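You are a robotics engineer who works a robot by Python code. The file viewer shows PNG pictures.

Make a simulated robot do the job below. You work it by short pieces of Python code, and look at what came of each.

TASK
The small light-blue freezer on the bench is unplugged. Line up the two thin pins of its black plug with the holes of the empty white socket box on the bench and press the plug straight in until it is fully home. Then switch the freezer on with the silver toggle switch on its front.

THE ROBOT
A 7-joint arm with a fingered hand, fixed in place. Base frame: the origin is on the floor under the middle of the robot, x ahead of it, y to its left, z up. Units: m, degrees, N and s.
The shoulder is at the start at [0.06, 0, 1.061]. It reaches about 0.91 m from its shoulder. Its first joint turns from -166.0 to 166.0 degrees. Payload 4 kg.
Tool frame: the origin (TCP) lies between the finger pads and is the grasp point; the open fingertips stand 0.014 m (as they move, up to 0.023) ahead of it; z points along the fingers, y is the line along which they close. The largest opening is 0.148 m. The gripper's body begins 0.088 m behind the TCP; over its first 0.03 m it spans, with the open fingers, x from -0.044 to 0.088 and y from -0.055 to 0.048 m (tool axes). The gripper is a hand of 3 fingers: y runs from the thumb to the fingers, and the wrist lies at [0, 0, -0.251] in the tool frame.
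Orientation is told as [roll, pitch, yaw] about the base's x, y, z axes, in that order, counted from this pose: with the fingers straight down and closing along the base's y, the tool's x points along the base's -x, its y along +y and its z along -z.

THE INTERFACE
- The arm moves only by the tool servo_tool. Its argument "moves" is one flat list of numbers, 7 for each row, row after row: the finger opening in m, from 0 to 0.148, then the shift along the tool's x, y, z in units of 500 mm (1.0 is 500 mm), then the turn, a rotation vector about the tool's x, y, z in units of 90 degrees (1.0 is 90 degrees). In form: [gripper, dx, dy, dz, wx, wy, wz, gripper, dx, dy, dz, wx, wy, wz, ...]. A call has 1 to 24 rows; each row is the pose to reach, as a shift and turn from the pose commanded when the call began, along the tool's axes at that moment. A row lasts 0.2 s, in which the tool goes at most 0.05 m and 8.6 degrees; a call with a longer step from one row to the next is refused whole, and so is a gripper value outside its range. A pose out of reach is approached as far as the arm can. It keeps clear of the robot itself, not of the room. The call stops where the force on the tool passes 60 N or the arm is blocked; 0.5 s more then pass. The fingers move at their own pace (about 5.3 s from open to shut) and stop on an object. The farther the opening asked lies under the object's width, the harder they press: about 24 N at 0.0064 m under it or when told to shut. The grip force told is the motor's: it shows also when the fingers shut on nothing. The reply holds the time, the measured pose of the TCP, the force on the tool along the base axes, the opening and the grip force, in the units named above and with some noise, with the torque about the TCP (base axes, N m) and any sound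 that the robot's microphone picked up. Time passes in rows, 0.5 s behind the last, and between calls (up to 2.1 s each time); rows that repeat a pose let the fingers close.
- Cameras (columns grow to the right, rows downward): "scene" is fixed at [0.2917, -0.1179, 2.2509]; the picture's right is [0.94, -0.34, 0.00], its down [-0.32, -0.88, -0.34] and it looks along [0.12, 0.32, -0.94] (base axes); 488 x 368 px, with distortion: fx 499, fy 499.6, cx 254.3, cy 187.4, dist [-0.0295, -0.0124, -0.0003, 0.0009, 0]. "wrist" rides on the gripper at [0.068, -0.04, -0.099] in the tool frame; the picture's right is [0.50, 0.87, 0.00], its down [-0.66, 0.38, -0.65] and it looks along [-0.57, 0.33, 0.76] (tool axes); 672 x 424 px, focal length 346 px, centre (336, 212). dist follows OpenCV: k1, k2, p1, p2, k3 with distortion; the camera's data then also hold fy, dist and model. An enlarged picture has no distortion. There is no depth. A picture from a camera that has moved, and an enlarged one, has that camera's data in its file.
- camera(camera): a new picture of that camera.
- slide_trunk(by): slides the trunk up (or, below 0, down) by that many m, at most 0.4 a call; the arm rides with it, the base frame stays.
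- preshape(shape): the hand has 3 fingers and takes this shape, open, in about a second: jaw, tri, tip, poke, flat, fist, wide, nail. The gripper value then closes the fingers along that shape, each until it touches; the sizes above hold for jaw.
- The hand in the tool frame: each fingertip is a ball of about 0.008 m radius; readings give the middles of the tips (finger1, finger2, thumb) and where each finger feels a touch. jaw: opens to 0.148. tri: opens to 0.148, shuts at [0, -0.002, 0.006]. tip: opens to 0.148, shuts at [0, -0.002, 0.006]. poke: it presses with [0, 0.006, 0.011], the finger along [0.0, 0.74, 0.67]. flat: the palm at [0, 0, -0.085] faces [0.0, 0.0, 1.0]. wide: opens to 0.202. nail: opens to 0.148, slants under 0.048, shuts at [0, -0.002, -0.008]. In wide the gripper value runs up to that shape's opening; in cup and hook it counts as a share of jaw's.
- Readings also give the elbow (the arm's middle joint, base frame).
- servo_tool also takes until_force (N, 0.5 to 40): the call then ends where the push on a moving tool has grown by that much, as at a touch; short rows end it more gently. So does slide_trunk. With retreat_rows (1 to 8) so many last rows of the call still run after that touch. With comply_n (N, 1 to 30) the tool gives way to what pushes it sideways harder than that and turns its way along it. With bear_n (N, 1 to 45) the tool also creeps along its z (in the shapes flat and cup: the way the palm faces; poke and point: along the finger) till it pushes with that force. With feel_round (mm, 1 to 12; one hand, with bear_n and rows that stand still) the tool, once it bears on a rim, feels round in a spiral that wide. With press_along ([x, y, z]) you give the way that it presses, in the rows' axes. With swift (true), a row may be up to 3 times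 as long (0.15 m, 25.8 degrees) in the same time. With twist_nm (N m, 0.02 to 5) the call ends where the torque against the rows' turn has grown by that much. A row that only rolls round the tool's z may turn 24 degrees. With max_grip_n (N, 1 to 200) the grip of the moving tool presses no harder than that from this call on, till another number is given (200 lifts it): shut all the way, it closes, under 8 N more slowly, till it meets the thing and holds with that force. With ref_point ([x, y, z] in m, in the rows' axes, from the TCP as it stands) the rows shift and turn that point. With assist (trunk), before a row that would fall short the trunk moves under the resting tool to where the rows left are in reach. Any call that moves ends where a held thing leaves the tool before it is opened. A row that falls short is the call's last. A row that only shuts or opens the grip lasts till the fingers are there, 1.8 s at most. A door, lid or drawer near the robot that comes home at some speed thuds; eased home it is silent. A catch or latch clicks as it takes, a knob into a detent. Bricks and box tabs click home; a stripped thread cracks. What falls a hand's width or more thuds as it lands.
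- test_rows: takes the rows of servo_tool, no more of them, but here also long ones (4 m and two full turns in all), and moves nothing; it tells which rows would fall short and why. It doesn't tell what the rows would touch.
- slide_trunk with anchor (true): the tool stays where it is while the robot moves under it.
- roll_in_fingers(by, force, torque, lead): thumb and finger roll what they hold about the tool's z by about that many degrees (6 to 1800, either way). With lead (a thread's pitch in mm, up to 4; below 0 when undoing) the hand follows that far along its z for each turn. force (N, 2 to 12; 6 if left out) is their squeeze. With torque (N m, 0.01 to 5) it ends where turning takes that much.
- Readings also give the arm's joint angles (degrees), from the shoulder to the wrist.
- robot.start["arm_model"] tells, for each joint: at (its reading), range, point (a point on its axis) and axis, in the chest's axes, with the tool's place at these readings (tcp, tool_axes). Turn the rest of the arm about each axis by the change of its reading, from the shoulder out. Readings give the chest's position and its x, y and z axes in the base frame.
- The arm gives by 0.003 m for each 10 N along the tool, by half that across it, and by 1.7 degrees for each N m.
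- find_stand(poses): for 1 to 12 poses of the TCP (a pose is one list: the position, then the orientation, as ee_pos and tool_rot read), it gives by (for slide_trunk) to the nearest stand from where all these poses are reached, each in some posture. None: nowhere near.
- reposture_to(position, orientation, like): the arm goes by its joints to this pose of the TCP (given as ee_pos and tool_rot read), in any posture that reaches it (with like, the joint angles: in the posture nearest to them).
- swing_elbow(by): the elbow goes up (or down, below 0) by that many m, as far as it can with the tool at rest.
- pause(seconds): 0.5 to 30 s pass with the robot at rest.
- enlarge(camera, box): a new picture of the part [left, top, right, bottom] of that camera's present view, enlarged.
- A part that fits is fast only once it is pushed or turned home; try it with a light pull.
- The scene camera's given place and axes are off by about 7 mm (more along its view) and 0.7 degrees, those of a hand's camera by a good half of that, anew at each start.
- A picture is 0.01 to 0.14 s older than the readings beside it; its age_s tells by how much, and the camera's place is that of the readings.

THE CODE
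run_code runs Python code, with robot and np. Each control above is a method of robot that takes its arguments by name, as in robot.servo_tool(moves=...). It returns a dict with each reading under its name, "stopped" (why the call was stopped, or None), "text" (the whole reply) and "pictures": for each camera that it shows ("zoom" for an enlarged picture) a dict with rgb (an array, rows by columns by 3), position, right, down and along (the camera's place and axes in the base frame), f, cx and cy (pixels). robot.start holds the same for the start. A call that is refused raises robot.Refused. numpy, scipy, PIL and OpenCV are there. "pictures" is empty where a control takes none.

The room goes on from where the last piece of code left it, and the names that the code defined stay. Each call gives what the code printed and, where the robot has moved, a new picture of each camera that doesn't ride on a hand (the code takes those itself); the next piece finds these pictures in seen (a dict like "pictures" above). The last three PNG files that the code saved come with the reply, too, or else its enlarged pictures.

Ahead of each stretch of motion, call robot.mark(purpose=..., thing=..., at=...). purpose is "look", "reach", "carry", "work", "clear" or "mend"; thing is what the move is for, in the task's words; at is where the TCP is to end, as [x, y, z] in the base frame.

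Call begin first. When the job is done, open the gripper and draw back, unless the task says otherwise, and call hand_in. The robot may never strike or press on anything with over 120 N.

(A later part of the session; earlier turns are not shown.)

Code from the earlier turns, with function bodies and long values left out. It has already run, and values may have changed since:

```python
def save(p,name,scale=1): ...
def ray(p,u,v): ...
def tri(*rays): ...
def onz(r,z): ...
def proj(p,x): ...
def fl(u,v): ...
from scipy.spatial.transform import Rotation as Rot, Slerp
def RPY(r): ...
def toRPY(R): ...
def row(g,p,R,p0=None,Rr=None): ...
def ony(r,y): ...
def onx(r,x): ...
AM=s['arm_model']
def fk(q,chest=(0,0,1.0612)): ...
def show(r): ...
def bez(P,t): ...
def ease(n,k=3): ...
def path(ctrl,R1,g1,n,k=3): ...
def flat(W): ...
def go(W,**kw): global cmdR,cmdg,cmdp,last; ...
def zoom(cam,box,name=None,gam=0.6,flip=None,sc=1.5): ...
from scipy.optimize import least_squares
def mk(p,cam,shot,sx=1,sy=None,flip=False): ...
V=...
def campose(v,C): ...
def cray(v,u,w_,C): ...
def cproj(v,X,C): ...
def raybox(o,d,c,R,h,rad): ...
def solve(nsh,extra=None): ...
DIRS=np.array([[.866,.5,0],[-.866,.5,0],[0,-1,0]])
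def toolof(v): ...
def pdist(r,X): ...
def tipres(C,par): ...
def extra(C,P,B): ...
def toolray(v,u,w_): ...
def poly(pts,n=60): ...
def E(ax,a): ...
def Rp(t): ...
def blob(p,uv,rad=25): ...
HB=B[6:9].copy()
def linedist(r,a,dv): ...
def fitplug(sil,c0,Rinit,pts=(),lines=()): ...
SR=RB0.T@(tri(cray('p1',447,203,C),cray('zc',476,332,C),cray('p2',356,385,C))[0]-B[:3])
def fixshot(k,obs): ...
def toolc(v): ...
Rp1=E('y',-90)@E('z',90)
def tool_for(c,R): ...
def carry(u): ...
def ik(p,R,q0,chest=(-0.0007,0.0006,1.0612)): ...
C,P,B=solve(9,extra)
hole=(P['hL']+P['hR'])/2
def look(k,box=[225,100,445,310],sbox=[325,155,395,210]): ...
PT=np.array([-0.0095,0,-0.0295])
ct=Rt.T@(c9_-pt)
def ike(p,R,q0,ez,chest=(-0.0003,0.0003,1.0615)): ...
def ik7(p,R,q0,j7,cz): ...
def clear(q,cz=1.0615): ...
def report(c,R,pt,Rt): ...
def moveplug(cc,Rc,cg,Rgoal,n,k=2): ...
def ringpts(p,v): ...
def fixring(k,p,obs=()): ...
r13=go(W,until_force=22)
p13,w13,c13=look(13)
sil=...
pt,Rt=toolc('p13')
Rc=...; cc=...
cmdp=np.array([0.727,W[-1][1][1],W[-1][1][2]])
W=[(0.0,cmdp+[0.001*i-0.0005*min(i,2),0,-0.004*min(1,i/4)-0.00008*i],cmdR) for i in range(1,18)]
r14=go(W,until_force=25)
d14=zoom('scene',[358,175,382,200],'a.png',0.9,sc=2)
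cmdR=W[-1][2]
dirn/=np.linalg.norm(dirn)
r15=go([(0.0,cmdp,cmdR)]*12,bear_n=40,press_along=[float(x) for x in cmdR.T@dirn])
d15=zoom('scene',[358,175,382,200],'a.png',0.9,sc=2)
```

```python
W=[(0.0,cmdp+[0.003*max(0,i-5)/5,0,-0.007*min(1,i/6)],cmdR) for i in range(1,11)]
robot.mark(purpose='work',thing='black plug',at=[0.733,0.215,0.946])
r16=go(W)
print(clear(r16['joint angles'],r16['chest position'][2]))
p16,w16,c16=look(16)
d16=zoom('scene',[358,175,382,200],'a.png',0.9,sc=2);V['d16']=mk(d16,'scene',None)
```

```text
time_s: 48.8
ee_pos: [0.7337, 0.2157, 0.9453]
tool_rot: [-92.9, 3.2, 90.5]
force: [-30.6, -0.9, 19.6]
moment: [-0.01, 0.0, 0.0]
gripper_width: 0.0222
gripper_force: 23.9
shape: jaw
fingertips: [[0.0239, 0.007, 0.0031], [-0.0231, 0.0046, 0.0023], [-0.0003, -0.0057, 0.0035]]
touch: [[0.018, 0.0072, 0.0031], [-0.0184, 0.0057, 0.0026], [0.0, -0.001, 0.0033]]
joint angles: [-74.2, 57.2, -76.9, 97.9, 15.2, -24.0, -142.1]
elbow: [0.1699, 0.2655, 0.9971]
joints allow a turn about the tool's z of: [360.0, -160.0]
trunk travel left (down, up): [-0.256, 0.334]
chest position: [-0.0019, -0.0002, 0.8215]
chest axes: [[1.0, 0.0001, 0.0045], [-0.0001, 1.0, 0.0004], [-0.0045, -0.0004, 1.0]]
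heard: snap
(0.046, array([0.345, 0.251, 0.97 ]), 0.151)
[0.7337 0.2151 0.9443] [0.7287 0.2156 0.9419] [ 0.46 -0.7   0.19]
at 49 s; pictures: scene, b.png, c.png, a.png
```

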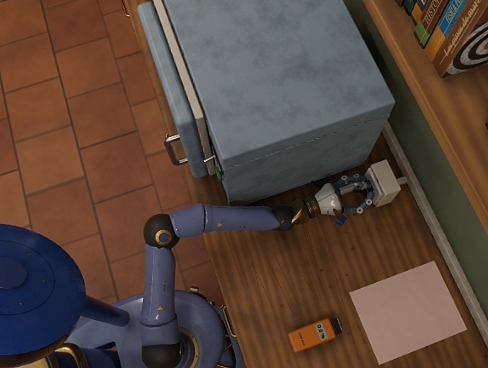

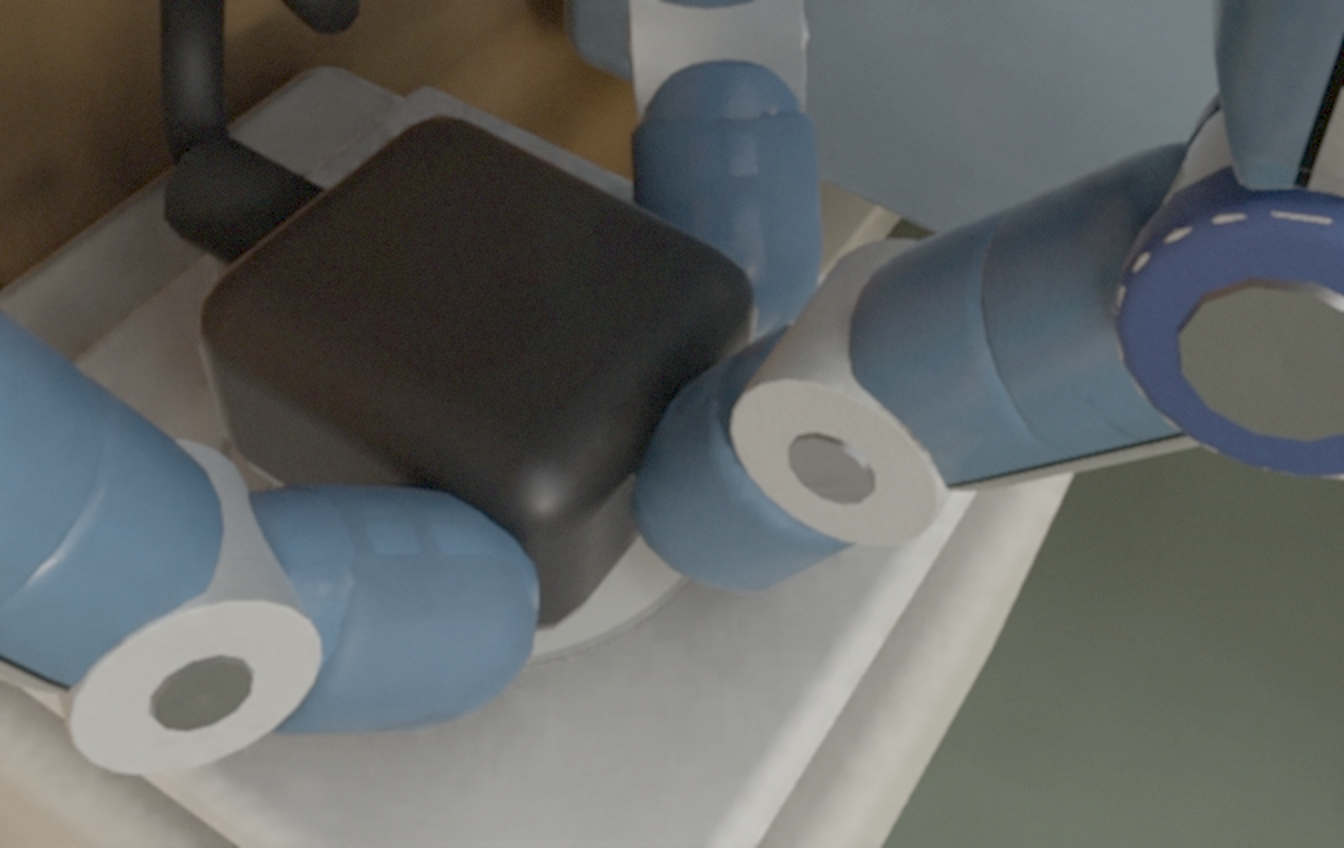

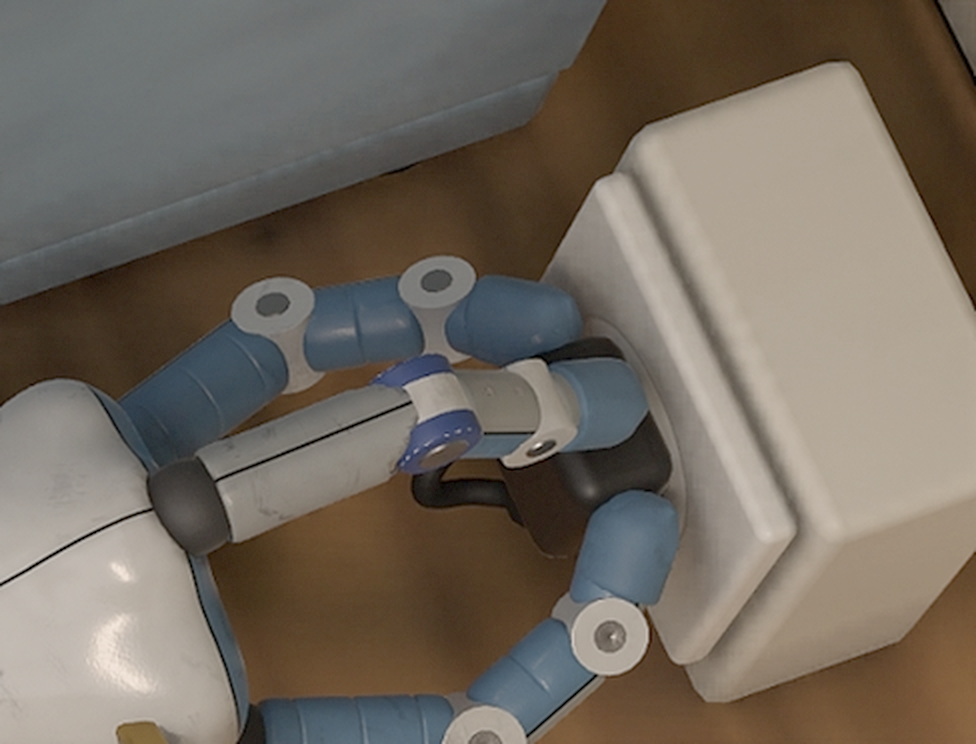

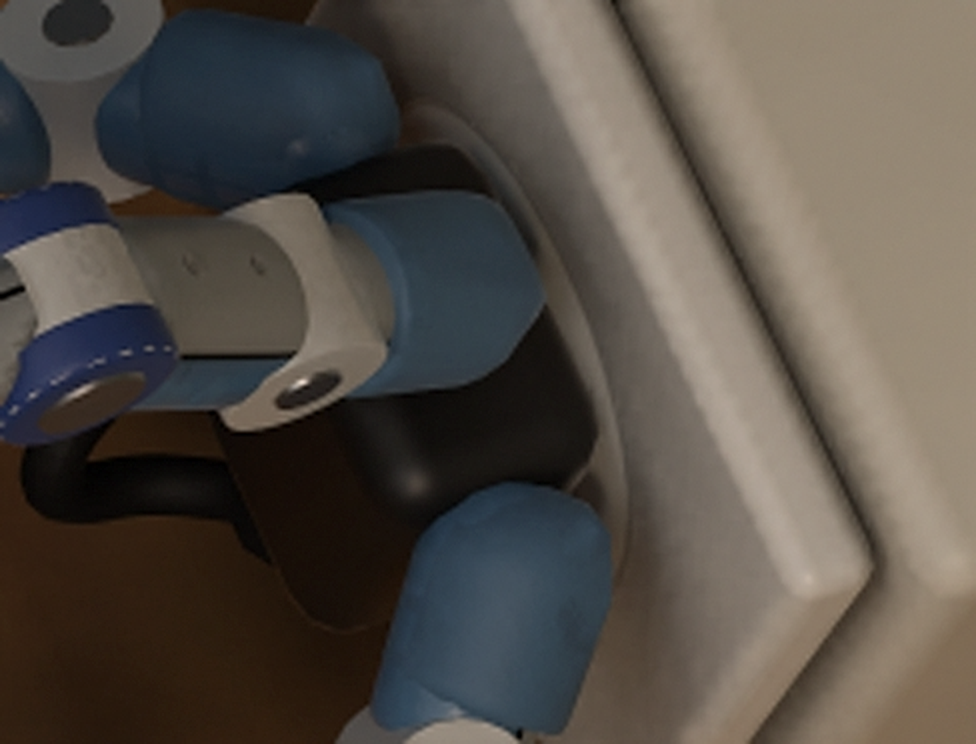

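```python
fixring(16,p16)
sil={'p16':[(200,322),(209,292),(232,265),(275,230),(325,191),(405,130),(435,116),(465,121),(545,162),(630,204),(712,248),(744,274),(753,305),(634,540),(595,590),(567,619),(548,627),(270,476),(238,449),(222,415),(211,372)],
 'd16':[(320,176),(375,158),(435,143),(468,154),(490,188),(555,320),(585,385),(597,428),(590,460),(572,486),(228,465),(260,535),(298,610),(330,630)]}
pt,Rt=toolc('p16')
cc,Rc=fitplug(sil,pt+Rt@ct,Rp1,pts=[('p16',SR,(207,197),10)])
report(cc,Rc,pt,Rt);print('gap',hole[0]-cc[0]-HB[2],pt)
if hole[0]-cc[0]-HB[2]<0.0008:
    W=[(0.0,cmdp+np.array([-0.0135,0,0.0105])*u,cmdR) for u in ease(6,1)];W+=[W[-1]]*2
    robot.mark(purpose='work',thing='black plug',at=[0.733,0.215,0.947])
    r17=go(W)
    d17=zoom('scene',[358,175,382,200],'a.png',0.9,sc=2);V['d17']=mk(d17,'scene',None)
```

```text
shot 16 0 0.0 [0. 0. 0.] [0. 0. 0.]
cost 4.5 c [0.7375 0.2142 0.9263] drot [ 0.1  1.7 -0.3] sd [0.1 0.1 0.1] [0.5 0.5 0.7]
plug in tool [-0.      0.0182  0.0028] [-4.6  0.9  3.1]
pin-hole mm [17.6  0.  -1.1] [17.7  0.  -1.1]
gap -0.00042332380886985627 [0.73373426 0.21513477 0.94428341]
time_s: 50.7
ee_pos: [0.7309, 0.2156, 0.9461]
tool_rot: [-92.3, 3.2, 90.3]
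force: [0.5, 1.3, 5.6]
mean force: [-1.33, 1.1, 5.11]
moment: [0.04, -0.03, -0.03]
gripper_width: 0.0209
gripper_force: 23.7
shape: jaw
fingertips: [[0.0224, 0.0093, 0.0026], [-0.0223, 0.0063, 0.0041], [0.0002, -0.0054, 0.0037]]
touch: [[0.0184, 0.0089, 0.0038], [-0.0184, 0.0078, 0.0029], [0.0004, 0.0005, 0.004]]
joint angles: [-75.3, 56.1, -77.5, 98.7, 14.3, -23.3, -142.2]
elbow: [0.1659, 0.2659, 1.0024]
joints allow a turn about the tool's z of: [360.0, -160.0]
trunk travel left (down, up): [-0.256, 0.334]
chest position: [-0.0002, -0.0, 0.821]
chest axes: [[1.0, 0.0, 0.0004], [0.0, 1.0, -0.0001], [-0.0004, 0.0001, 1.0]]
at 51 s; pictures: scene, a.png
```

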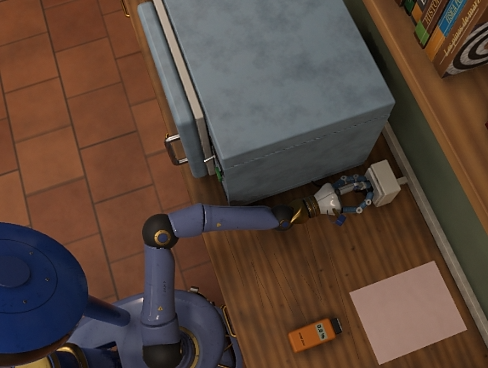

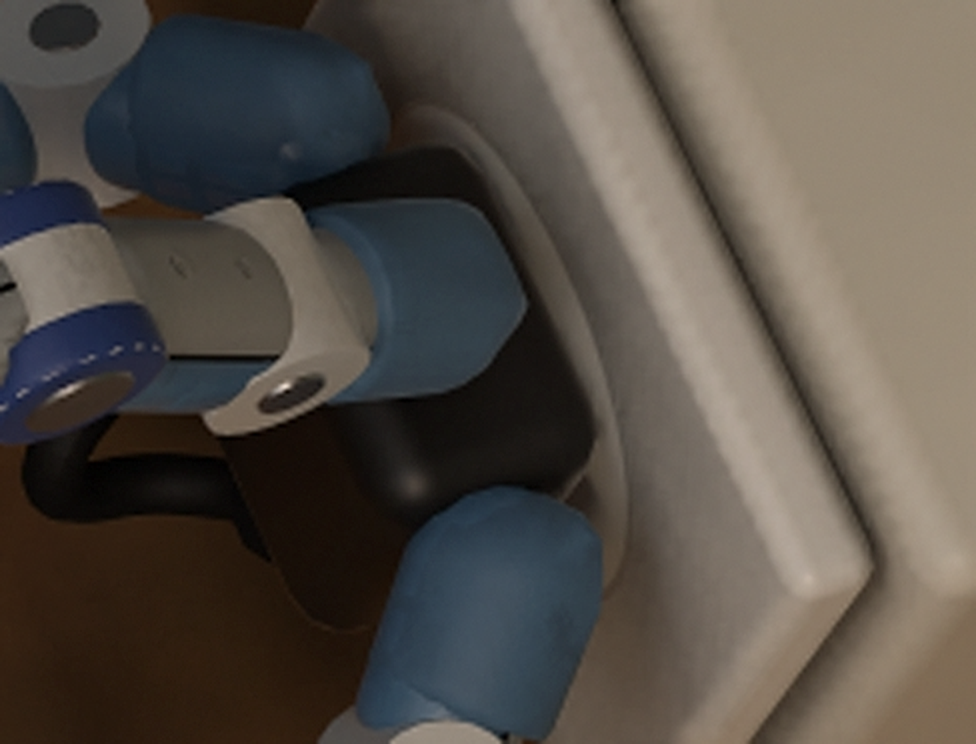

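```python
W=[(0.0,cmdp+np.array([-0.002,0,0.003])*u,cmdR) for u in (0.5,1,1,1)]
robot.mark(purpose='work',thing='black plug',at=[0.730,0.215,0.947])
r18=go(W)
d18=zoom('scene',[358,175,382,200],'a.png',0.9,sc=2);V['d18']=mk(d18,'scene',None)
tg=zoom('scene',[185,135,245,190],'b.png',0.8,sc=2);V['tg']=mk(tg,'scene',None)
```

```text
time_s: 51.6
ee_pos: [0.7315, 0.2144, 0.9468]
tool_rot: [-92.1, 3.2, 90.4]
force: [3.0, 1.8, 2.0]
mean force: [3.12, 1.58, 1.79]
moment: [0.06, -0.02, -0.02]
gripper_width: 0.0196
gripper_force: 24.4
shape: jaw
fingertips: [[0.0227, 0.0089, 0.0029], [-0.0223, 0.0063, 0.0041], [-0.0001, -0.004, 0.0043]]
touch: [[0.0184, 0.0084, 0.0046], [-0.0184, 0.0084, 0.0036], [-0.0005, 0.0001, 0.0044]]
joint angles: [-75.5, 55.9, -77.6, 98.8, 14.0, -23.1, -142.2]
elbow: [0.1674, 0.2649, 1.0035]
joints allow a turn about the tool's z of: [360.0, -150.0]
trunk travel left (down, up): [-0.256, 0.334]
chest position: [0.0002, 0.0002, 0.8209]
chest axes: [[1.0, 0.0001, -0.0002], [-0.0001, 1.0, -0.0003], [0.0002, 0.0003, 1.0]]
at 52 s; pictures: scene, a.png, b.png
```

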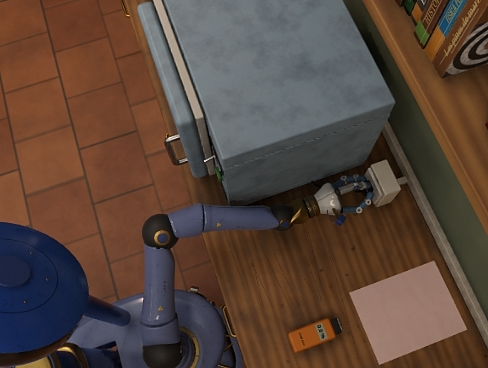

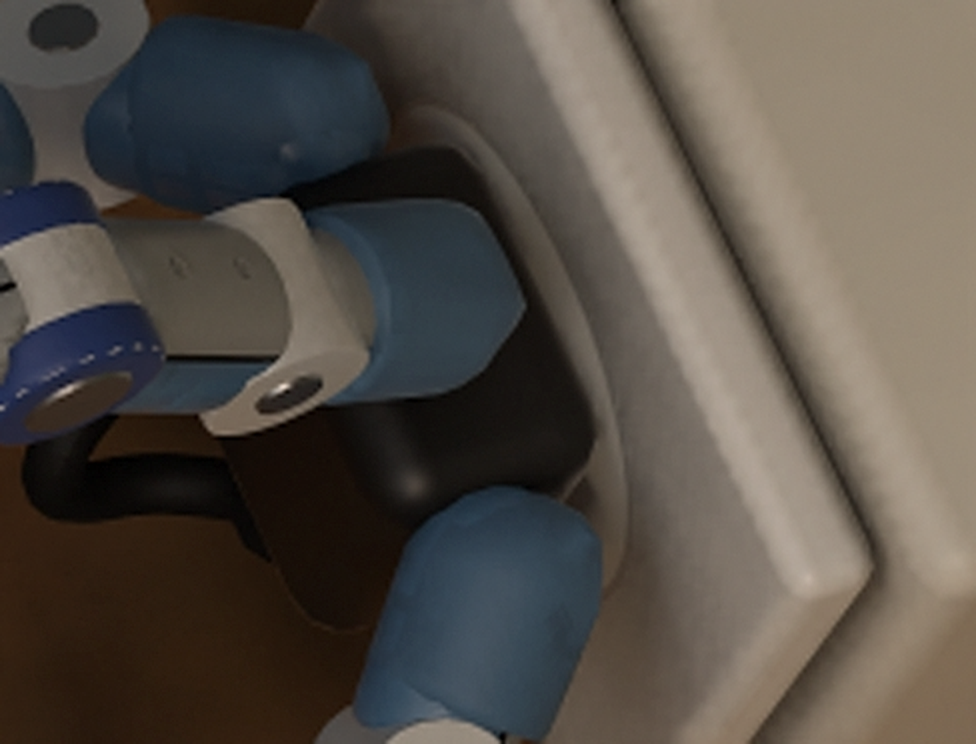

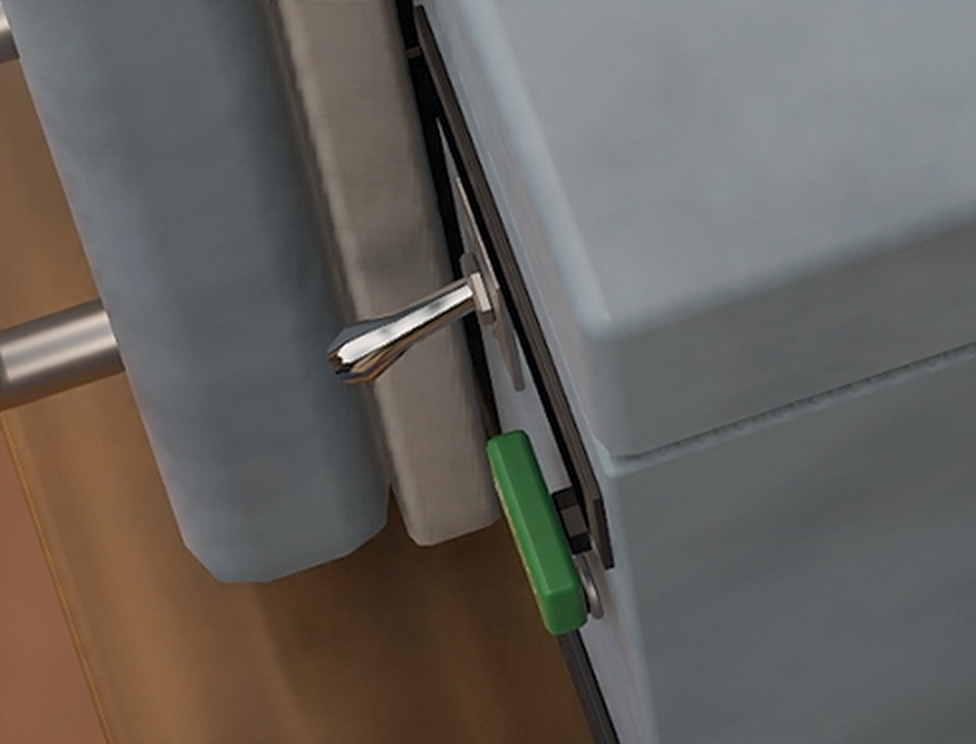

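```python
print('tip',tri(cray('tg',337,366,C),cray('za',193,283,C)),'knob',tri(cray('tg',362,352,C),cray('za',200,265,C)),'base',tri(cray('tg',474,292,C),cray('za',247,165,C)))
print('green TL',tri(cray('tg',500,438,C),cray('za',398,205,C)),'BR',tri(cray('tg',555,632,C),cray('za',520,322,C)))
print('door low front',onz(cray('tg',215,580,C),0.885),onz(cray('tg',385,525,C),0.885),onz(cray('tg',420,545,C),0.885),onz(cray('tg',495,520,C),0.885))
print('door top',ony(cray('zf',28,224,C),0.42),ony(cray('zf',58,215,C),0.42),'gasket edge',onx(cray('za',132,10,C),0.359),onx(cray('za',50,420,C),0.359))
print('handle',tri(cray('Z2',97,103,C),cray('w0',333,252,C)),tri(cray('Z2',125,178,C),cray('w0',335,165,C)))
print('door side',[ony(cray('w0',*q,C),0.42) for q in [(303,148),(262,400)]],'front',[onx(cray('w0',*q,C),0.30) for q in [(303,148),(262,400),(485,232)]])
```

```text
tip (array([0.3275, 0.3832, 1.074 ]), [0.0002, 0.0002]) knob (array([0.3327, 0.3837, 1.075 ]), [0.0001, 0.0001]) base (array([0.3557, 0.3831, 1.0873]), [0.0004, 0.0004])
green TL (array([0.3504, 0.3499, 1.0947]), [0.0003, 0.0003]) BR (array([0.3488, 0.3173, 1.0766]), [0.0002, 0.0002])
door low front [0.2932 0.4251 0.885 ] [0.3316 0.4247 0.885 ] [0.3373 0.4177 0.885 ] [0.3543 0.4176 0.885 ]
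door top [0.3386 0.42   1.2367] [0.3546 0.42   1.236 ] gasket edge [0.359  0.4177 1.1153] [0.359  0.4167 0.9755]
handle (array([0.2564, 0.4507, 1.1179]), [0.0006, 0.0006]) (array([0.2544, 0.45  , 0.9773]), [0.0001, 0.0001])
door side [array([0.2941, 0.42  , 0.9034]), array([0.3003, 0.42  , 1.2346])] front [array([0.3  , 0.422, 0.893]), array([0.3   , 0.4199, 1.2347]), array([0.3   , 0.7848, 0.8808])]
at 52 s; pictures: none, as the robot has not moved
```

```python
BOX=[([0.356,0.296,0.86],[0.78,0.8,1.256]),([0.29,0.421,0.88],[0.36,0.8,1.245]),([0.333,0.416,0.88],[0.36,0.8,1.245]),([0.243,0.441,0.965],[0.3,0.46,1.13]),([0.346,0.314,1.072],[0.36,0.353,1.098]),([0.26,-1,0.0],[0.9,1,0.861]),([0.749,0.165,0.86],[0.81,0.263,0.98])]
def bdist(X): 
    X=np.atleast_2d(X);return np.min([np.linalg.norm(np.maximum(np.maximum(np.array(a)-X,X-np.array(b)),0),axis=1) for a,b in BOX],axis=0)
HP=np.array([[0,-0.01,-0.003,.0095],[0,-.019,-.012,.012],[0,-.042,-.036,.014],[.058,.034,-.045,.014],[-.058,.034,-.045,.014],[.058,.034,-.08,.014],[-.058,.034,-.08,.014],[0,0,-.11,.052],[.068,-.04,-.1,.02],[0,0,-.18,.04],[0,0,-.251,.04]])
def handclear(p,R,H=None):
    H=HP if H is None else H;return (bdist(p+H[:,:3]@R.T)-H[:,3]).min()
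CH=np.array([0,0,0.821])
def armclear(q):
    pts=fk(q,CH)[2];return min((bdist(np.linspace(pts[3],pts[4],6))-.05).min(),(bdist(np.linspace(pts[4],pts[5],20))-.035).min())
lo,hi=np.array(AM['range']).T
def ikm(p,R,q0,m=27):
    def res(q):
        a,b,_=fk(q,CH);return np.r_[(a-p)*1000,Rot.from_matrix(b@R.T).as_rotvec(degrees=True)*4,(q-q0)*0.01,0.03*np.maximum(0,np.maximum(lo+m-q,q-hi+m))]
    o=least_squares(res,np.clip(q0,lo+.01,hi-.01),bounds=(lo,hi),max_nfev=40);return o.x,np.linalg.norm(o.fun[:6])
fdir=np.array([0,.74,.67]);tipc=np.array([0,0,.0055]);q0=np.array(r18['joint angles']);out=[]
for az in (0,15,30,45):
  for el in (0,20,35,50):
    for ro in (-90,-60,60,90,120,150,180):
        R=E('z',az)@E('y',el)@E('x',ro)@np.array([[0,-1,0],[0,0,-1],[1,0,0.]]).T
        f=R@fdir
        if f[2]<-0.3: continue
        p=np.array([0.334,0.3835,1.07])-R@tipc;hc=handclear(p,R)
        if hc<0.01: continue
        q,e=ikm(p,R,q0)
        if e<1: out.append((round(np.degrees(Rot.from_matrix(R@cmdR.T).magnitude())),az,el,ro,f.round(2),round(hc,3),q.round(0),round(min((q-lo).min(),(hi-q).min())),fk(q,CH)[2][3].round(2)))
for o in sorted(out,key=lambda a:a[0]): print(*o)
```

```text
90 30 0 -90 [ 0.95 -0.31 -0.  ] 0.011 [-143.   76. -132.  127.  -75.  -35. -139.] 15 [-0.18  0.22  0.93]
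95 45 0 -90 [ 1.   -0.05 -0.  ] 0.02 [-131.   77. -137.  132.  -56.  -64. -155.] 10 [-0.13  0.26  0.92]
122 30 20 120 [0.33 0.93 0.12] 0.01 [  8. -37.  50. 111.  10.  25. -42.] 36 [-0.12  0.05  1.1 ]
126 30 0 120 [0.26 0.89 0.37] 0.011 [-106.  -17.  -22.  127.   70.  -59. -125.] 20 [ 0.09 -0.06  1.15]
155 30 0 150 [0.4  0.66 0.64] 0.011 [-108.  -17.  -24.  127.   70.  -60.  -95.] 20 [ 0.09 -0.06  1.15]
156 45 0 150 [0.21 0.74 0.64] 0.015 [-102.  -26.  -26.  132.   55.  -41.  -91.] 15 [ 0.1  -0.11  1.14]
at 52 s; pictures: none, as the robot has not moved
```

```python
RH=np.array([[0,-1,0],[0,0,-1],[1,0,0.]]).T
def AER(az,el,ro): return E('z',az)@E('y',el)@E('x',ro)@RH
out=[]
for az in (10,20,30,40):
  for el in (10,20,30,40):
    for ro in (-120,-105,75,90,105,120):
        R=AER(az,el,ro);f=R@fdir
        if f[2]<-0.3: continue
        p=np.array([0.332,0.3835,1.07])-R@tipc;hc=bdist(p+HP[:,:3]@R.T)-HP[:,3]
        if hc.min()<0.008: continue
        q,e=ikm(p,R,np.array([-70,10,0,100,40,50,-60.]))
        if e<1: out.append((round(np.degrees(Rot.from_matrix(R@cmdR.T).magnitude())),az,el,ro,f.round(2),(hc*1000).round(0)[:9],q.round(0),round(min((q-lo).min(),(hi-q).min())),fk(q,CH)[2][3].round(2)))
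np.set_printoptions(linewidth=200,suppress=True)
for o in sorted(out,key=lambda a:a[0]): print(*o)
```

```text
96 30 10 90 [ 0.2   0.97 -0.12] [14.  8. 14. 32. 15. 62. 46. 58. 84.] [  5. -39.  51. 120. -16.  11. -44.] 27 [-0.13  0.04  1.1 ]
107 30 10 -105 [ 0.96 -0.27  0.07] [22. 19. 14. 34. 36. 64. 66. 58. 41.] [-62. -17.  13. 120.  94. -42.  -6.] 27 [ 0.02 -0.05  1.15]
107 30 30 105 [ 0.23  0.96 -0.17] [15.  9. 16. 36. 14. 54. 29. 46. 97.] [-46. -14.  22. 102. -40.  47. -20.] 45 [ 0.02 -0.03  1.16]
108 20 20 105 [ 0.41  0.91 -0.05] [ 17.  14.  26.  20.  15.  35.  31.  44. 101.] [ 11. -36.  59. 106. -14.  33. -28.] 41 [-0.11  0.07  1.1 ]
108 20 30 105 [ 0.39  0.9  -0.17] [ 17.  13.  25.  22.  11.  36.  21.  37. 104.] [-60.  -8.  15.  97. -53.  61.  -4.] 50 [ 0.05 -0.01  1.16]
108 30 20 105 [ 0.24  0.97 -0.05] [15.  9. 17. 32. 21. 53. 40. 53. 98.] [  6. -35.  50. 111.   4.  25. -51.] 36 [-0.11  0.04  1.11]
109 20 10 105 [0.41 0.91 0.07] [17. 14. 27. 17. 20. 32. 42. 46. 95.] [  6. -35.  60. 114. -46.  27.   5.] 33 [-0.11  0.05  1.11]
110 30 10 105 [0.24 0.97 0.07] [15. 10. 17. 27. 27. 50. 52. 58. 95.] [  4. -39.  51. 120. -19.  11. -26.] 27 [-0.13  0.04  1.1 ]
110 40 10 -105 [ 0.99 -0.1   0.07] [24. 23. 24. 28. 24. 54. 51. 49. 59.] [-58. -22.   9. 124.  91. -25.  -7.] 23 [ 0.01 -0.07  1.15]
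111 30 20 -105 [ 0.96 -0.27 -0.05] [22. 19. 14. 23. 40. 51. 64. 53. 37.] [-54. -16.  17. 112. 118. -41. -29.] 35 [ 0.02 -0.04  1.15]
114 40 20 -105 [ 0.99 -0.1  -0.05] [24. 23. 24. 18. 28. 43. 52. 46. 52.] [  4. -35.  43. 115.  37.  23.  60.] 32 [-0.11  0.04  1.11]
115 30 30 -105 [ 0.94 -0.28 -0.17] [22. 18. 13. 11. 38. 37. 63. 46. 26.] [ 29. -47.  50. 102.  44.  49.  66.] 37 [-0.13  0.14  1.07]
119 20 10 -120 [ 0.9  -0.35  0.25] [21. 16.  8. 37. 39. 54. 69. 46. 17.] [-68. -10.  13. 114.  96. -59. -19.] 33 [ 0.04 -0.02  1.16]
121 30 10 -120 [ 0.95 -0.19  0.25] [23. 21. 18. 43. 29. 63. 57. 58. 35.] [-62. -17.  13. 120.  94. -42. -21.] 27 [ 0.02 -0.05  1.15]
121 30 30 120 [ 0.34  0.94 -0.01] [ 16.  12.  22.  23.  19.  41.  43.  46. 105.] [-34. -15.  30. 102. -35.  45.  -9.] 45 [ 0.   -0.02  1.15]
122 20 20 -120 [ 0.93 -0.34  0.12] [21. 17. 10. 32. 38. 45. 68. 44. 10.] [-64. -10.  14. 106. 112. -58. -35.] 41 [ 0.04 -0.02  1.16]
122 20 20 120 [0.49 0.86 0.12] [18. 17. 32.  9. 31. 24. 44. 44. 85.] [-53. -11.  24. 106. -66.  56.  24.] 41 [ 0.03 -0.02  1.16]
122 20 30 120 [ 0.5   0.86 -0.01] [18. 16. 31.  9. 20. 23. 37. 37. 88.] [-59.  -8.  17.  97. -53.  61.  11.] 50 [ 0.04 -0.01  1.16]
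122 30 20 120 [0.33 0.93 0.12] [ 16.  12.  23.  22.  31.  42.  52.  53. 101.] [  2. -33.  49. 112.  -5.  25. -28.] 35 [-0.1   0.03  1.12]
124 30 10 120 [0.31 0.92 0.25] [17. 13. 24. 21. 42. 41. 62. 58. 94.] [  3. -38.  51. 120. -24.  11.  -6.] 27 [-0.13  0.04  1.1 ]
124 40 10 -120 [ 0.97 -0.03  0.25] [25. 25. 27. 39. 15. 65. 43. 49. 54.] [-59. -22.   9. 124.  91. -25. -22.] 23 [ 0.01 -0.07  1.15]
125 20 30 -120 [ 0.94 -0.34 -0.01] [21. 17. 10. 19. 37. 38. 67. 37. 12.] [ 32. -49.  54.  97.  33.  51.  69.] 35 [-0.13  0.15  1.06]
125 30 20 -120 [ 0.98 -0.18  0.12] [23. 21. 19. 31. 27. 53. 56. 53. 27.] [-49. -17.  21. 112. 120. -40. -46.] 35 [ 0.01 -0.04  1.15]
125 40 10 120 [0.14 0.96 0.25] [15.  9. 15. 34. 39. 59. 66. 49. 94.] [-57. -22.  10. 124. -89.  25.  37.] 23 [ 0.   -0.07  1.15]
128 30 30 -120 [ 0.98 -0.17 -0.01] [23. 21. 20. 19. 25. 44. 55. 46. 24.] [ 10. -32.  52. 102.  10.  39.  77.] 45 [-0.09  0.06  1.12]
128 40 20 -120 [ 0.99 -0.    0.12] [26. 26. 29. 28. 16. 54. 44. 46. 45.] [ 11. -39.  44. 115.  50.  27.  34.] 32 [-0.13  0.06  1.1 ]
132 40 30 -120 [ 1.    0.   -0.01] [26. 26. 29. 17. 13. 41. 43. 43. 38.] [ 10. -32.  46. 105.  31.  39.  50.] 42 [-0.09  0.05  1.12]
at 52 s; pictures: none, as the robot has not moved
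```

```python
cmdp=np.array([0.7300,0.2152,0.9465])
print(Rot.from_matrix(cmdR@RH.T).as_euler('ZYX',degrees=True))
a0=Rot.from_matrix(cmdR@RH.T).as_euler('ZYX',degrees=True);a1=np.array([25,25,110.])
HJ=np.array([list(d*r_+[0,0,z])+[rad] for d in DIRS for r_,z,rad in((.033,.006,.0095),(.043,-.018,.012),(.058,-.05,.014))]+list(HP[7:]))
stand=np.array([0.283,0.345,1.052])
cmdg=0.048
Wp=path([[0.58,0.205,0.96],[0.36,0.11,1.04],[0.215,0.21,1.055],stand],cmdR,0.048,22,4)
us=ease(22,4);W=[];q=np.array(r18['joint angles'])
for (g,p,_),u in zip(Wp,us):
    t=np.clip((u-0.04)/0.86,0,1);t=0.5*t+0.5*t*t*(3-2*t)
    a=a0+(a1-a0)*t+[0,14*np.sin(np.pi*t),0];R=AER(*a);W.append((g,p,R))
    q,e=ikm(p,R,q);print(p.round(3),a.round(0),'hand',round(handclear(p,R,HJ),3),'arm',round(armclear(q),3),q.round(0),round(e,1),fk(q,CH)[2][3].round(2),round(np.degrees(Rot.from_matrix(R@(W[-2][2] if len(W)>1 else cmdR).T).magnitude()),1))
print(robot.test_rows(moves=flat(W))['text'])
```

```text
[ 0.51243586 -2.15626559 -3.45672441]
[0.723 0.215 0.947] [ 1. -2. -3.] hand 0.01 arm 0.015 [ -77.   56.  -78.  100.   14.  -24. -142.] 0.0 [0.16 0.27 1.  ] 0.0
[0.709 0.213 0.949] [ 1. -2. -3.] hand 0.021 arm 0.019 [ -80.   55.  -80.  103.   14.  -24. -143.] 0.0 [0.15 0.27 1.01] 0.0
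[0.688 0.21  0.952] [ 1. -1. -1.] hand 0.023 arm 0.031 [ -83.   51.  -80.  108.   12.  -25. -143.] 0.0 [0.13 0.26 1.03] 2.8
[0.66  0.206 0.957] [2. 2. 3.] hand 0.026 arm 0.05 [ -89.   44.  -82.  113.   10.  -24. -143.] 0.0 [0.1  0.24 1.06] 5.2
[0.629 0.201 0.963] [3. 6. 9.] hand 0.03 arm 0.071 [ -97.   36.  -86.  117.    9.  -21. -142.] 0.0 [0.07 0.2  1.09] 7.0
[0.598 0.195 0.969] [ 5. 10. 16.] hand 0.035 arm 0.086 [-108.   29.  -95.  121.    8.  -16. -142.] 0.0 [0.04 0.16 1.12] 7.9
[0.567 0.19  0.976] [ 6. 14. 24.] hand 0.041 arm 0.102 [-124.   25. -108.  123.    8.   -9. -140.] 0.0 [0.02 0.13 1.13] 8.5
[0.536 0.185 0.984] [ 8. 18. 32.] hand 0.046 arm 0.12 [-141.   24. -124.  125.    8.   -2. -136.] 0.0 [-0.01  0.1   1.14] 8.9
[0.505 0.181 0.991] [10. 21. 40.] hand 0.052 arm 0.14 [-153.   26. -136.  125.   25.    6. -147.] 0.0 [-0.04  0.08  1.14] 8.9
[0.474 0.179 0.999] [12. 24. 49.] hand 0.058 arm 0.16 [-153.   33. -141.  126.   43.   17. -156.] 0.0 [-0.07  0.09  1.12] 8.8
[0.443 0.178 1.007] [14. 26. 58.] hand 0.063 arm 0.181 [-147.   42. -142.  127.   56.   31. -158.] 0.0 [-0.1   0.13  1.09] 8.5
[0.412 0.179 1.015] [16. 28. 67.] hand 0.066 arm 0.202 [-142.   50. -146.  127.   62.   43. -154.] 0.0 [-0.12  0.16  1.06] 8.2
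[0.381 0.182 1.023] [18. 28. 76.] hand 0.069 arm 0.211 [-138.   57. -147.  127.   63.   52. -145.] 11.6 [-0.12  0.19  1.03] 7.9
[0.351 0.19  1.03 ] [19. 28. 84.] hand 0.071 arm 0.219 [-150.   57. -147.  126.   50.   46. -123.] 26.5 [-0.16  0.15  1.03] 7.5
[0.322 0.202 1.037] [21. 27. 91.] hand 0.067 arm 0.24 [-162.   56. -147.  125.   35.   42.  -99.] 32.4 [-0.18  0.1   1.03] 6.9
[0.296 0.22  1.044] [22. 27. 98.] hand 0.064 arm 0.258 [-164.   59. -147.  124.   35.   45.  -91.] 29.9 [-0.2   0.09  1.02] 6.3
[0.277 0.246 1.048] [ 24.  26. 104.] hand 0.064 arm 0.272 [-164.   62. -147.  123.   39.   48.  -86.] 20.4 [-0.21  0.1   1.01] 5.4
[0.268 0.276 1.051] [ 25.  25. 109.] hand 0.058 arm 0.278 [-164.   63. -147.  122.   44.   49.  -84.] 3.7 [-0.21  0.1   1.  ] 4.4
[0.269 0.305 1.052] [ 25.  25. 110.] hand 0.052 arm 0.26 [-151.   69. -147.  119.   58.   59.  -90.] 0.0 [-0.2   0.16  0.97] 1.4
[0.275 0.325 1.052] [ 25.  25. 110.] hand 0.047 arm 0.241 [-148.   70. -144.  117.   61.   60.  -89.] 0.0 [-0.19  0.18  0.96] 0.0
[0.28  0.339 1.052] [ 25.  25. 110.] hand 0.042 arm 0.227 [-147.   69. -142.  115.   61.   59.  -88.] 0.0 [-0.18  0.19  0.97] 0.0
[0.283 0.345 1.052] [ 25.  25. 110.] hand 0.039 arm 0.22 [-146.   69. -141.  114.   61.   58.  -87.] 0.0 [-0.18  0.19  0.97] 0.0
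would fall short: row 12, 13, 14, 15, 16, 17, 18, 19, 20, 21, 22 (row 12: the arm would meet the robot's body; short by 0.009 m and 2.0 degrees; another posture of the arm reaches the last pose; with assist the robot looks for a place from which the rows are in reach)
fingertips at the last pose, as now bent (base frame): [[0.272, 0.357, 1.036], [0.296, 0.349, 1.074], [0.287, 0.342, 1.051]]
at 52 s; pictures: scene
```

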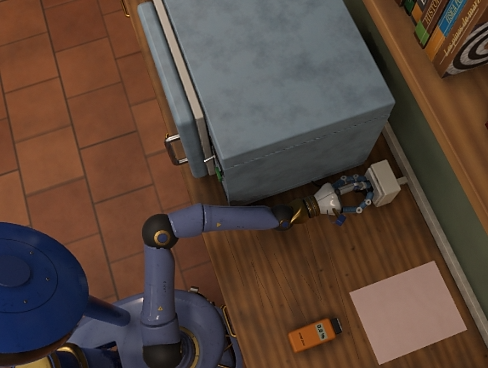

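```python
def mkpath(a1,stand,ctrl,elb,azb,n=23,pw=1.0):
    Wp=path(ctrl+[stand],cmdR,0.048,n,3);W=[]
    for (g,p,_),u in zip(Wp,ease(n,3)):
        t=np.clip((u-0.04)/0.96,0,1)
        a=a0+(np.array(a1)-a0)*[t**2.5,t,t**pw]+[azb*np.sin(np.pi*t**2),elb*np.sin(np.pi*t),0];W.append((g,p,AER(*a)))
    return W
def evalp(W,verbose=False):
    q=np.array(r18['joint angles']);hc=[];ac=[];mg=[];st=[];Rl=cmdR;ee=0;ex=[]
    for g,p,R in W:
        q,e=ikm(p,R,q);ee=max(ee,e);hc.append(handclear(p,R,HJ));ac.append(armclear(q));mg.append(min((q-lo).min(),(hi-q).min()));st.append(np.degrees(Rot.from_matrix(R@Rl.T).magnitude()));Rl=R;ex.append(fk(q,CH)[2][3])
        if verbose: print(p.round(3),round(hc[-1],3),round(ac[-1],3),q.round(0),ex[-1].round(2),round(st[-1],1))
    return 'hand %.3f arm %.3f margin %d step %.1f err %.1f'%(min(hc[2:]),min(ac),min(mg),max(st),ee),q.round(0),ex[-1].round(2),np.min(ex,0)[0].round(2)
ctrl=[[0.58,0.21,0.955],[0.36,0.15,0.99],[0.215,0.21,1.03]]
for a1 in ([25,30,112],[22,25,110]):
  for elb in (10,25,35):
    for azb in (0,-15):
        W=mkpath(a1,np.array([0.288,0.35,1.05]),ctrl,elb,azb)
        print(a1,elb,azb,*evalp(W),robot.test_rows(moves=flat(W))['text'].split('\n')[0][:150])
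```

```text
[25, 30, 112] 10 0 hand 0.019 arm 0.015 margin 0 step 6.7 err 0.0 [-145.   64. -139.  110.   57.   61.  -82.] [-0.17  0.19  0.99] -0.2 would fall short: row 13, 14, 15, 16, 17, 18, 19, 20, 21, 22, 23 (row 13: the arm would meet the robot's body; short by 0.01 m and 2.0 degrees; anothe
[25, 30, 112] 10 -15 hand 0.019 arm 0.015 margin 4 step 6.7 err 0.0 [-146.   64. -139.  110.   57.   61.  -82.] [-0.17  0.18  0.99] -0.19 would fall short: row 14, 15, 16, 17, 18, 19, 20, 21, 22, 23 (row 14: the arm would meet the robot's body; short by 0.032 m and 7.0 degrees; another p
[25, 30, 112] 25 0 hand 0.019 arm 0.015 margin 0 step 8.1 err 0.0 [-145.   64. -139.  110.   57.   61.  -82.] [-0.17  0.18  0.99] -0.18 would fall short: row 14, 15, 16, 17, 18, 19, 20, 21, 22, 23 (row 14: the arm would meet the robot's body; short by 0.017 m and 3.0 degrees; another p
[25, 30, 112] 25 -15 hand 0.019 arm 0.015 margin 4 step 8.1 err 0.0 [-146.   64. -139.  110.   56.   61.  -82.] [-0.17  0.18  0.99] -0.18 would fall short: row 14, 15, 16, 17, 18, 19, 20, 21, 22, 23 (row 14: the arm would meet the robot's body; short by 0.009 m and 2.0 degrees; another p
[25, 30, 112] 35 0 hand 0.019 arm 0.015 margin 0 step 9.2 err 0.0 [-146.   64. -139.  110.   57.   61.  -82.] [-0.17  0.18  0.99] -0.17 every row is in reach
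[25, 30, 112] 35 -15 hand 0.019 arm 0.015 margin 5 step 9.3 err 0.0 [-146.   64. -139.  110.   56.   61.  -82.] [-0.17  0.18  0.99] -0.17 every row is in reach
[22, 25, 110] 10 0 hand 0.019 arm 0.015 margin 0 step 6.5 err 0.0 [-146.   68. -139.  113.   57.   56.  -81.] [-0.18  0.19  0.97] -0.21 would fall short: row 13, 14, 15, 16, 17, 18, 19, 20, 21, 22, 23 (row 13: the arm would meet the robot's body; short by 0.015 m and 3.0 degrees; anoth
[22, 25, 110] 10 -15 hand 0.019 arm 0.015 margin 5 step 6.5 err 0.0 [-147.   68. -139.  113.   57.   56.  -81.] [-0.18  0.19  0.97] -0.2 would fall short: row 13, 14, 15, 16, 17, 18, 19, 20, 21, 22, 23 (row 13: the arm would meet the robot's body; short by 0.004 m and 1.0 degrees; anoth
[22, 25, 110] 25 0 hand 0.019 arm 0.015 margin 0 step 7.8 err 0.0 [-146.   68. -139.  113.   57.   56.  -81.] [-0.18  0.19  0.97] -0.19 would fall short: row 14, 15, 16, 17, 18, 19, 20, 21, 22, 23 (row 14: the arm would meet the robot's body; short by 0.028 m and 5.0 degrees; another p
[22, 25, 110] 25 -15 hand 0.019 arm 0.015 margin 5 step 7.9 err 0.0 [-147.   68. -139.  113.   56.   56.  -81.] [-0.18  0.19  0.97] -0.19 would fall short: row 14, 15, 16, 17, 18, 19, 20, 21, 22, 23 (row 14: the arm would meet the robot's body; short by 0.013 m and 3.0 degrees; another p
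[22, 25, 110] 35 0 hand 0.019 arm 0.015 margin 0 step 9.0 err 0.0 [-146.   68. -139.  113.   57.   56.  -81.] [-0.18  0.19  0.97] -0.18 every row is in reach
[22, 25, 110] 35 -15 hand 0.019 arm 0.015 margin 6 step 9.0 err 0.0 [-147.   68. -139.  113.   56.   56.  -81.] [-0.18  0.19  0.97] -0.18 every row is in reach
at 52 s; pictures: scene
```

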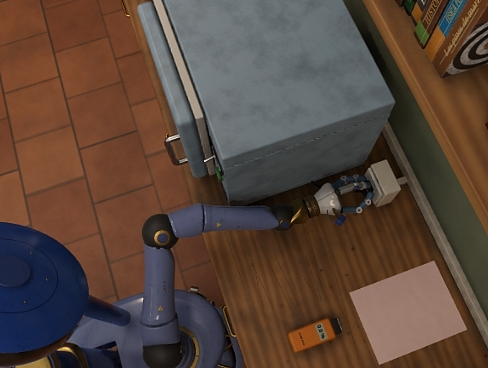

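```python
back=np.array([0.645,0.205,0.965])
W=[(0.048,cmdp,cmdR)]
for (g,p,_),u in zip(path([[0.69,0.215,0.95],back],cmdR,0.048,6,2),ease(6,2)):
    W.append((g,p,AER(*(a0+(np.array([0,16,14])-a0)*u**1.5))))
print(evalp(W));t=robot.test_rows(moves=flat(W));print(t['text'])
robot.mark(purpose='clear',thing='black plug',at=[float(x) for x in back])
r19=go(W)
print(clear(r19['joint angles'],r19['chest position'][2]))
p19,w19,c19=look(19,box=[200,20,450,230])
```

```text
('hand 0.018 arm 0.013 margin 29 step 6.7 err 0.0', array([ -93.,   33.,  -83.,  106.,   11.,   -1., -142.]), array([0.09, 0.19, 1.1 ]), np.float64(0.09))
every row is in reach
fingertips at the last pose, as now bent (base frame): [[0.645, 0.185, 0.951], [0.648, 0.229, 0.964], [0.65, 0.204, 0.968]]
time_s: 55.5
ee_pos: [0.6448, 0.2054, 0.966]
tool_rot: [-73.3, -13.8, 86.3]
force: [0.2, 0.9, 1.3]
moment: [0.02, 0.01, -0.02]
gripper_width: 0.0494
gripper_force: 0.0
shape: jaw
fingertips: [[0.028, 0.0158, 0.0043], [-0.0281, 0.0165, 0.0062], [-0.0003, -0.0323, 0.0061]]
joint angles: [-93.1, 32.1, -83.2, 106.4, 8.1, -1.4, -140.3]
elbow: [0.0849, 0.1825, 1.1023]
joints allow a turn about the tool's z of: [360.0, -160.0]
trunk travel left (down, up): [-0.256, 0.334]
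chest position: [0.0001, 0.0001, 0.8209]
chest axes: [[1.0, 0.0, -0.0001], [0.0, 1.0, -0.0003], [0.0001, 0.0003, 1.0]]
(0.092, array([0.36 , 0.204, 1.05 ]), 0.216)
[0.6461 0.2051 0.966 ] [0.645 0.205 0.965] [0.33 0.27 0.32]
at 56 s; pictures: scene, b.png, a.png, c.png
```

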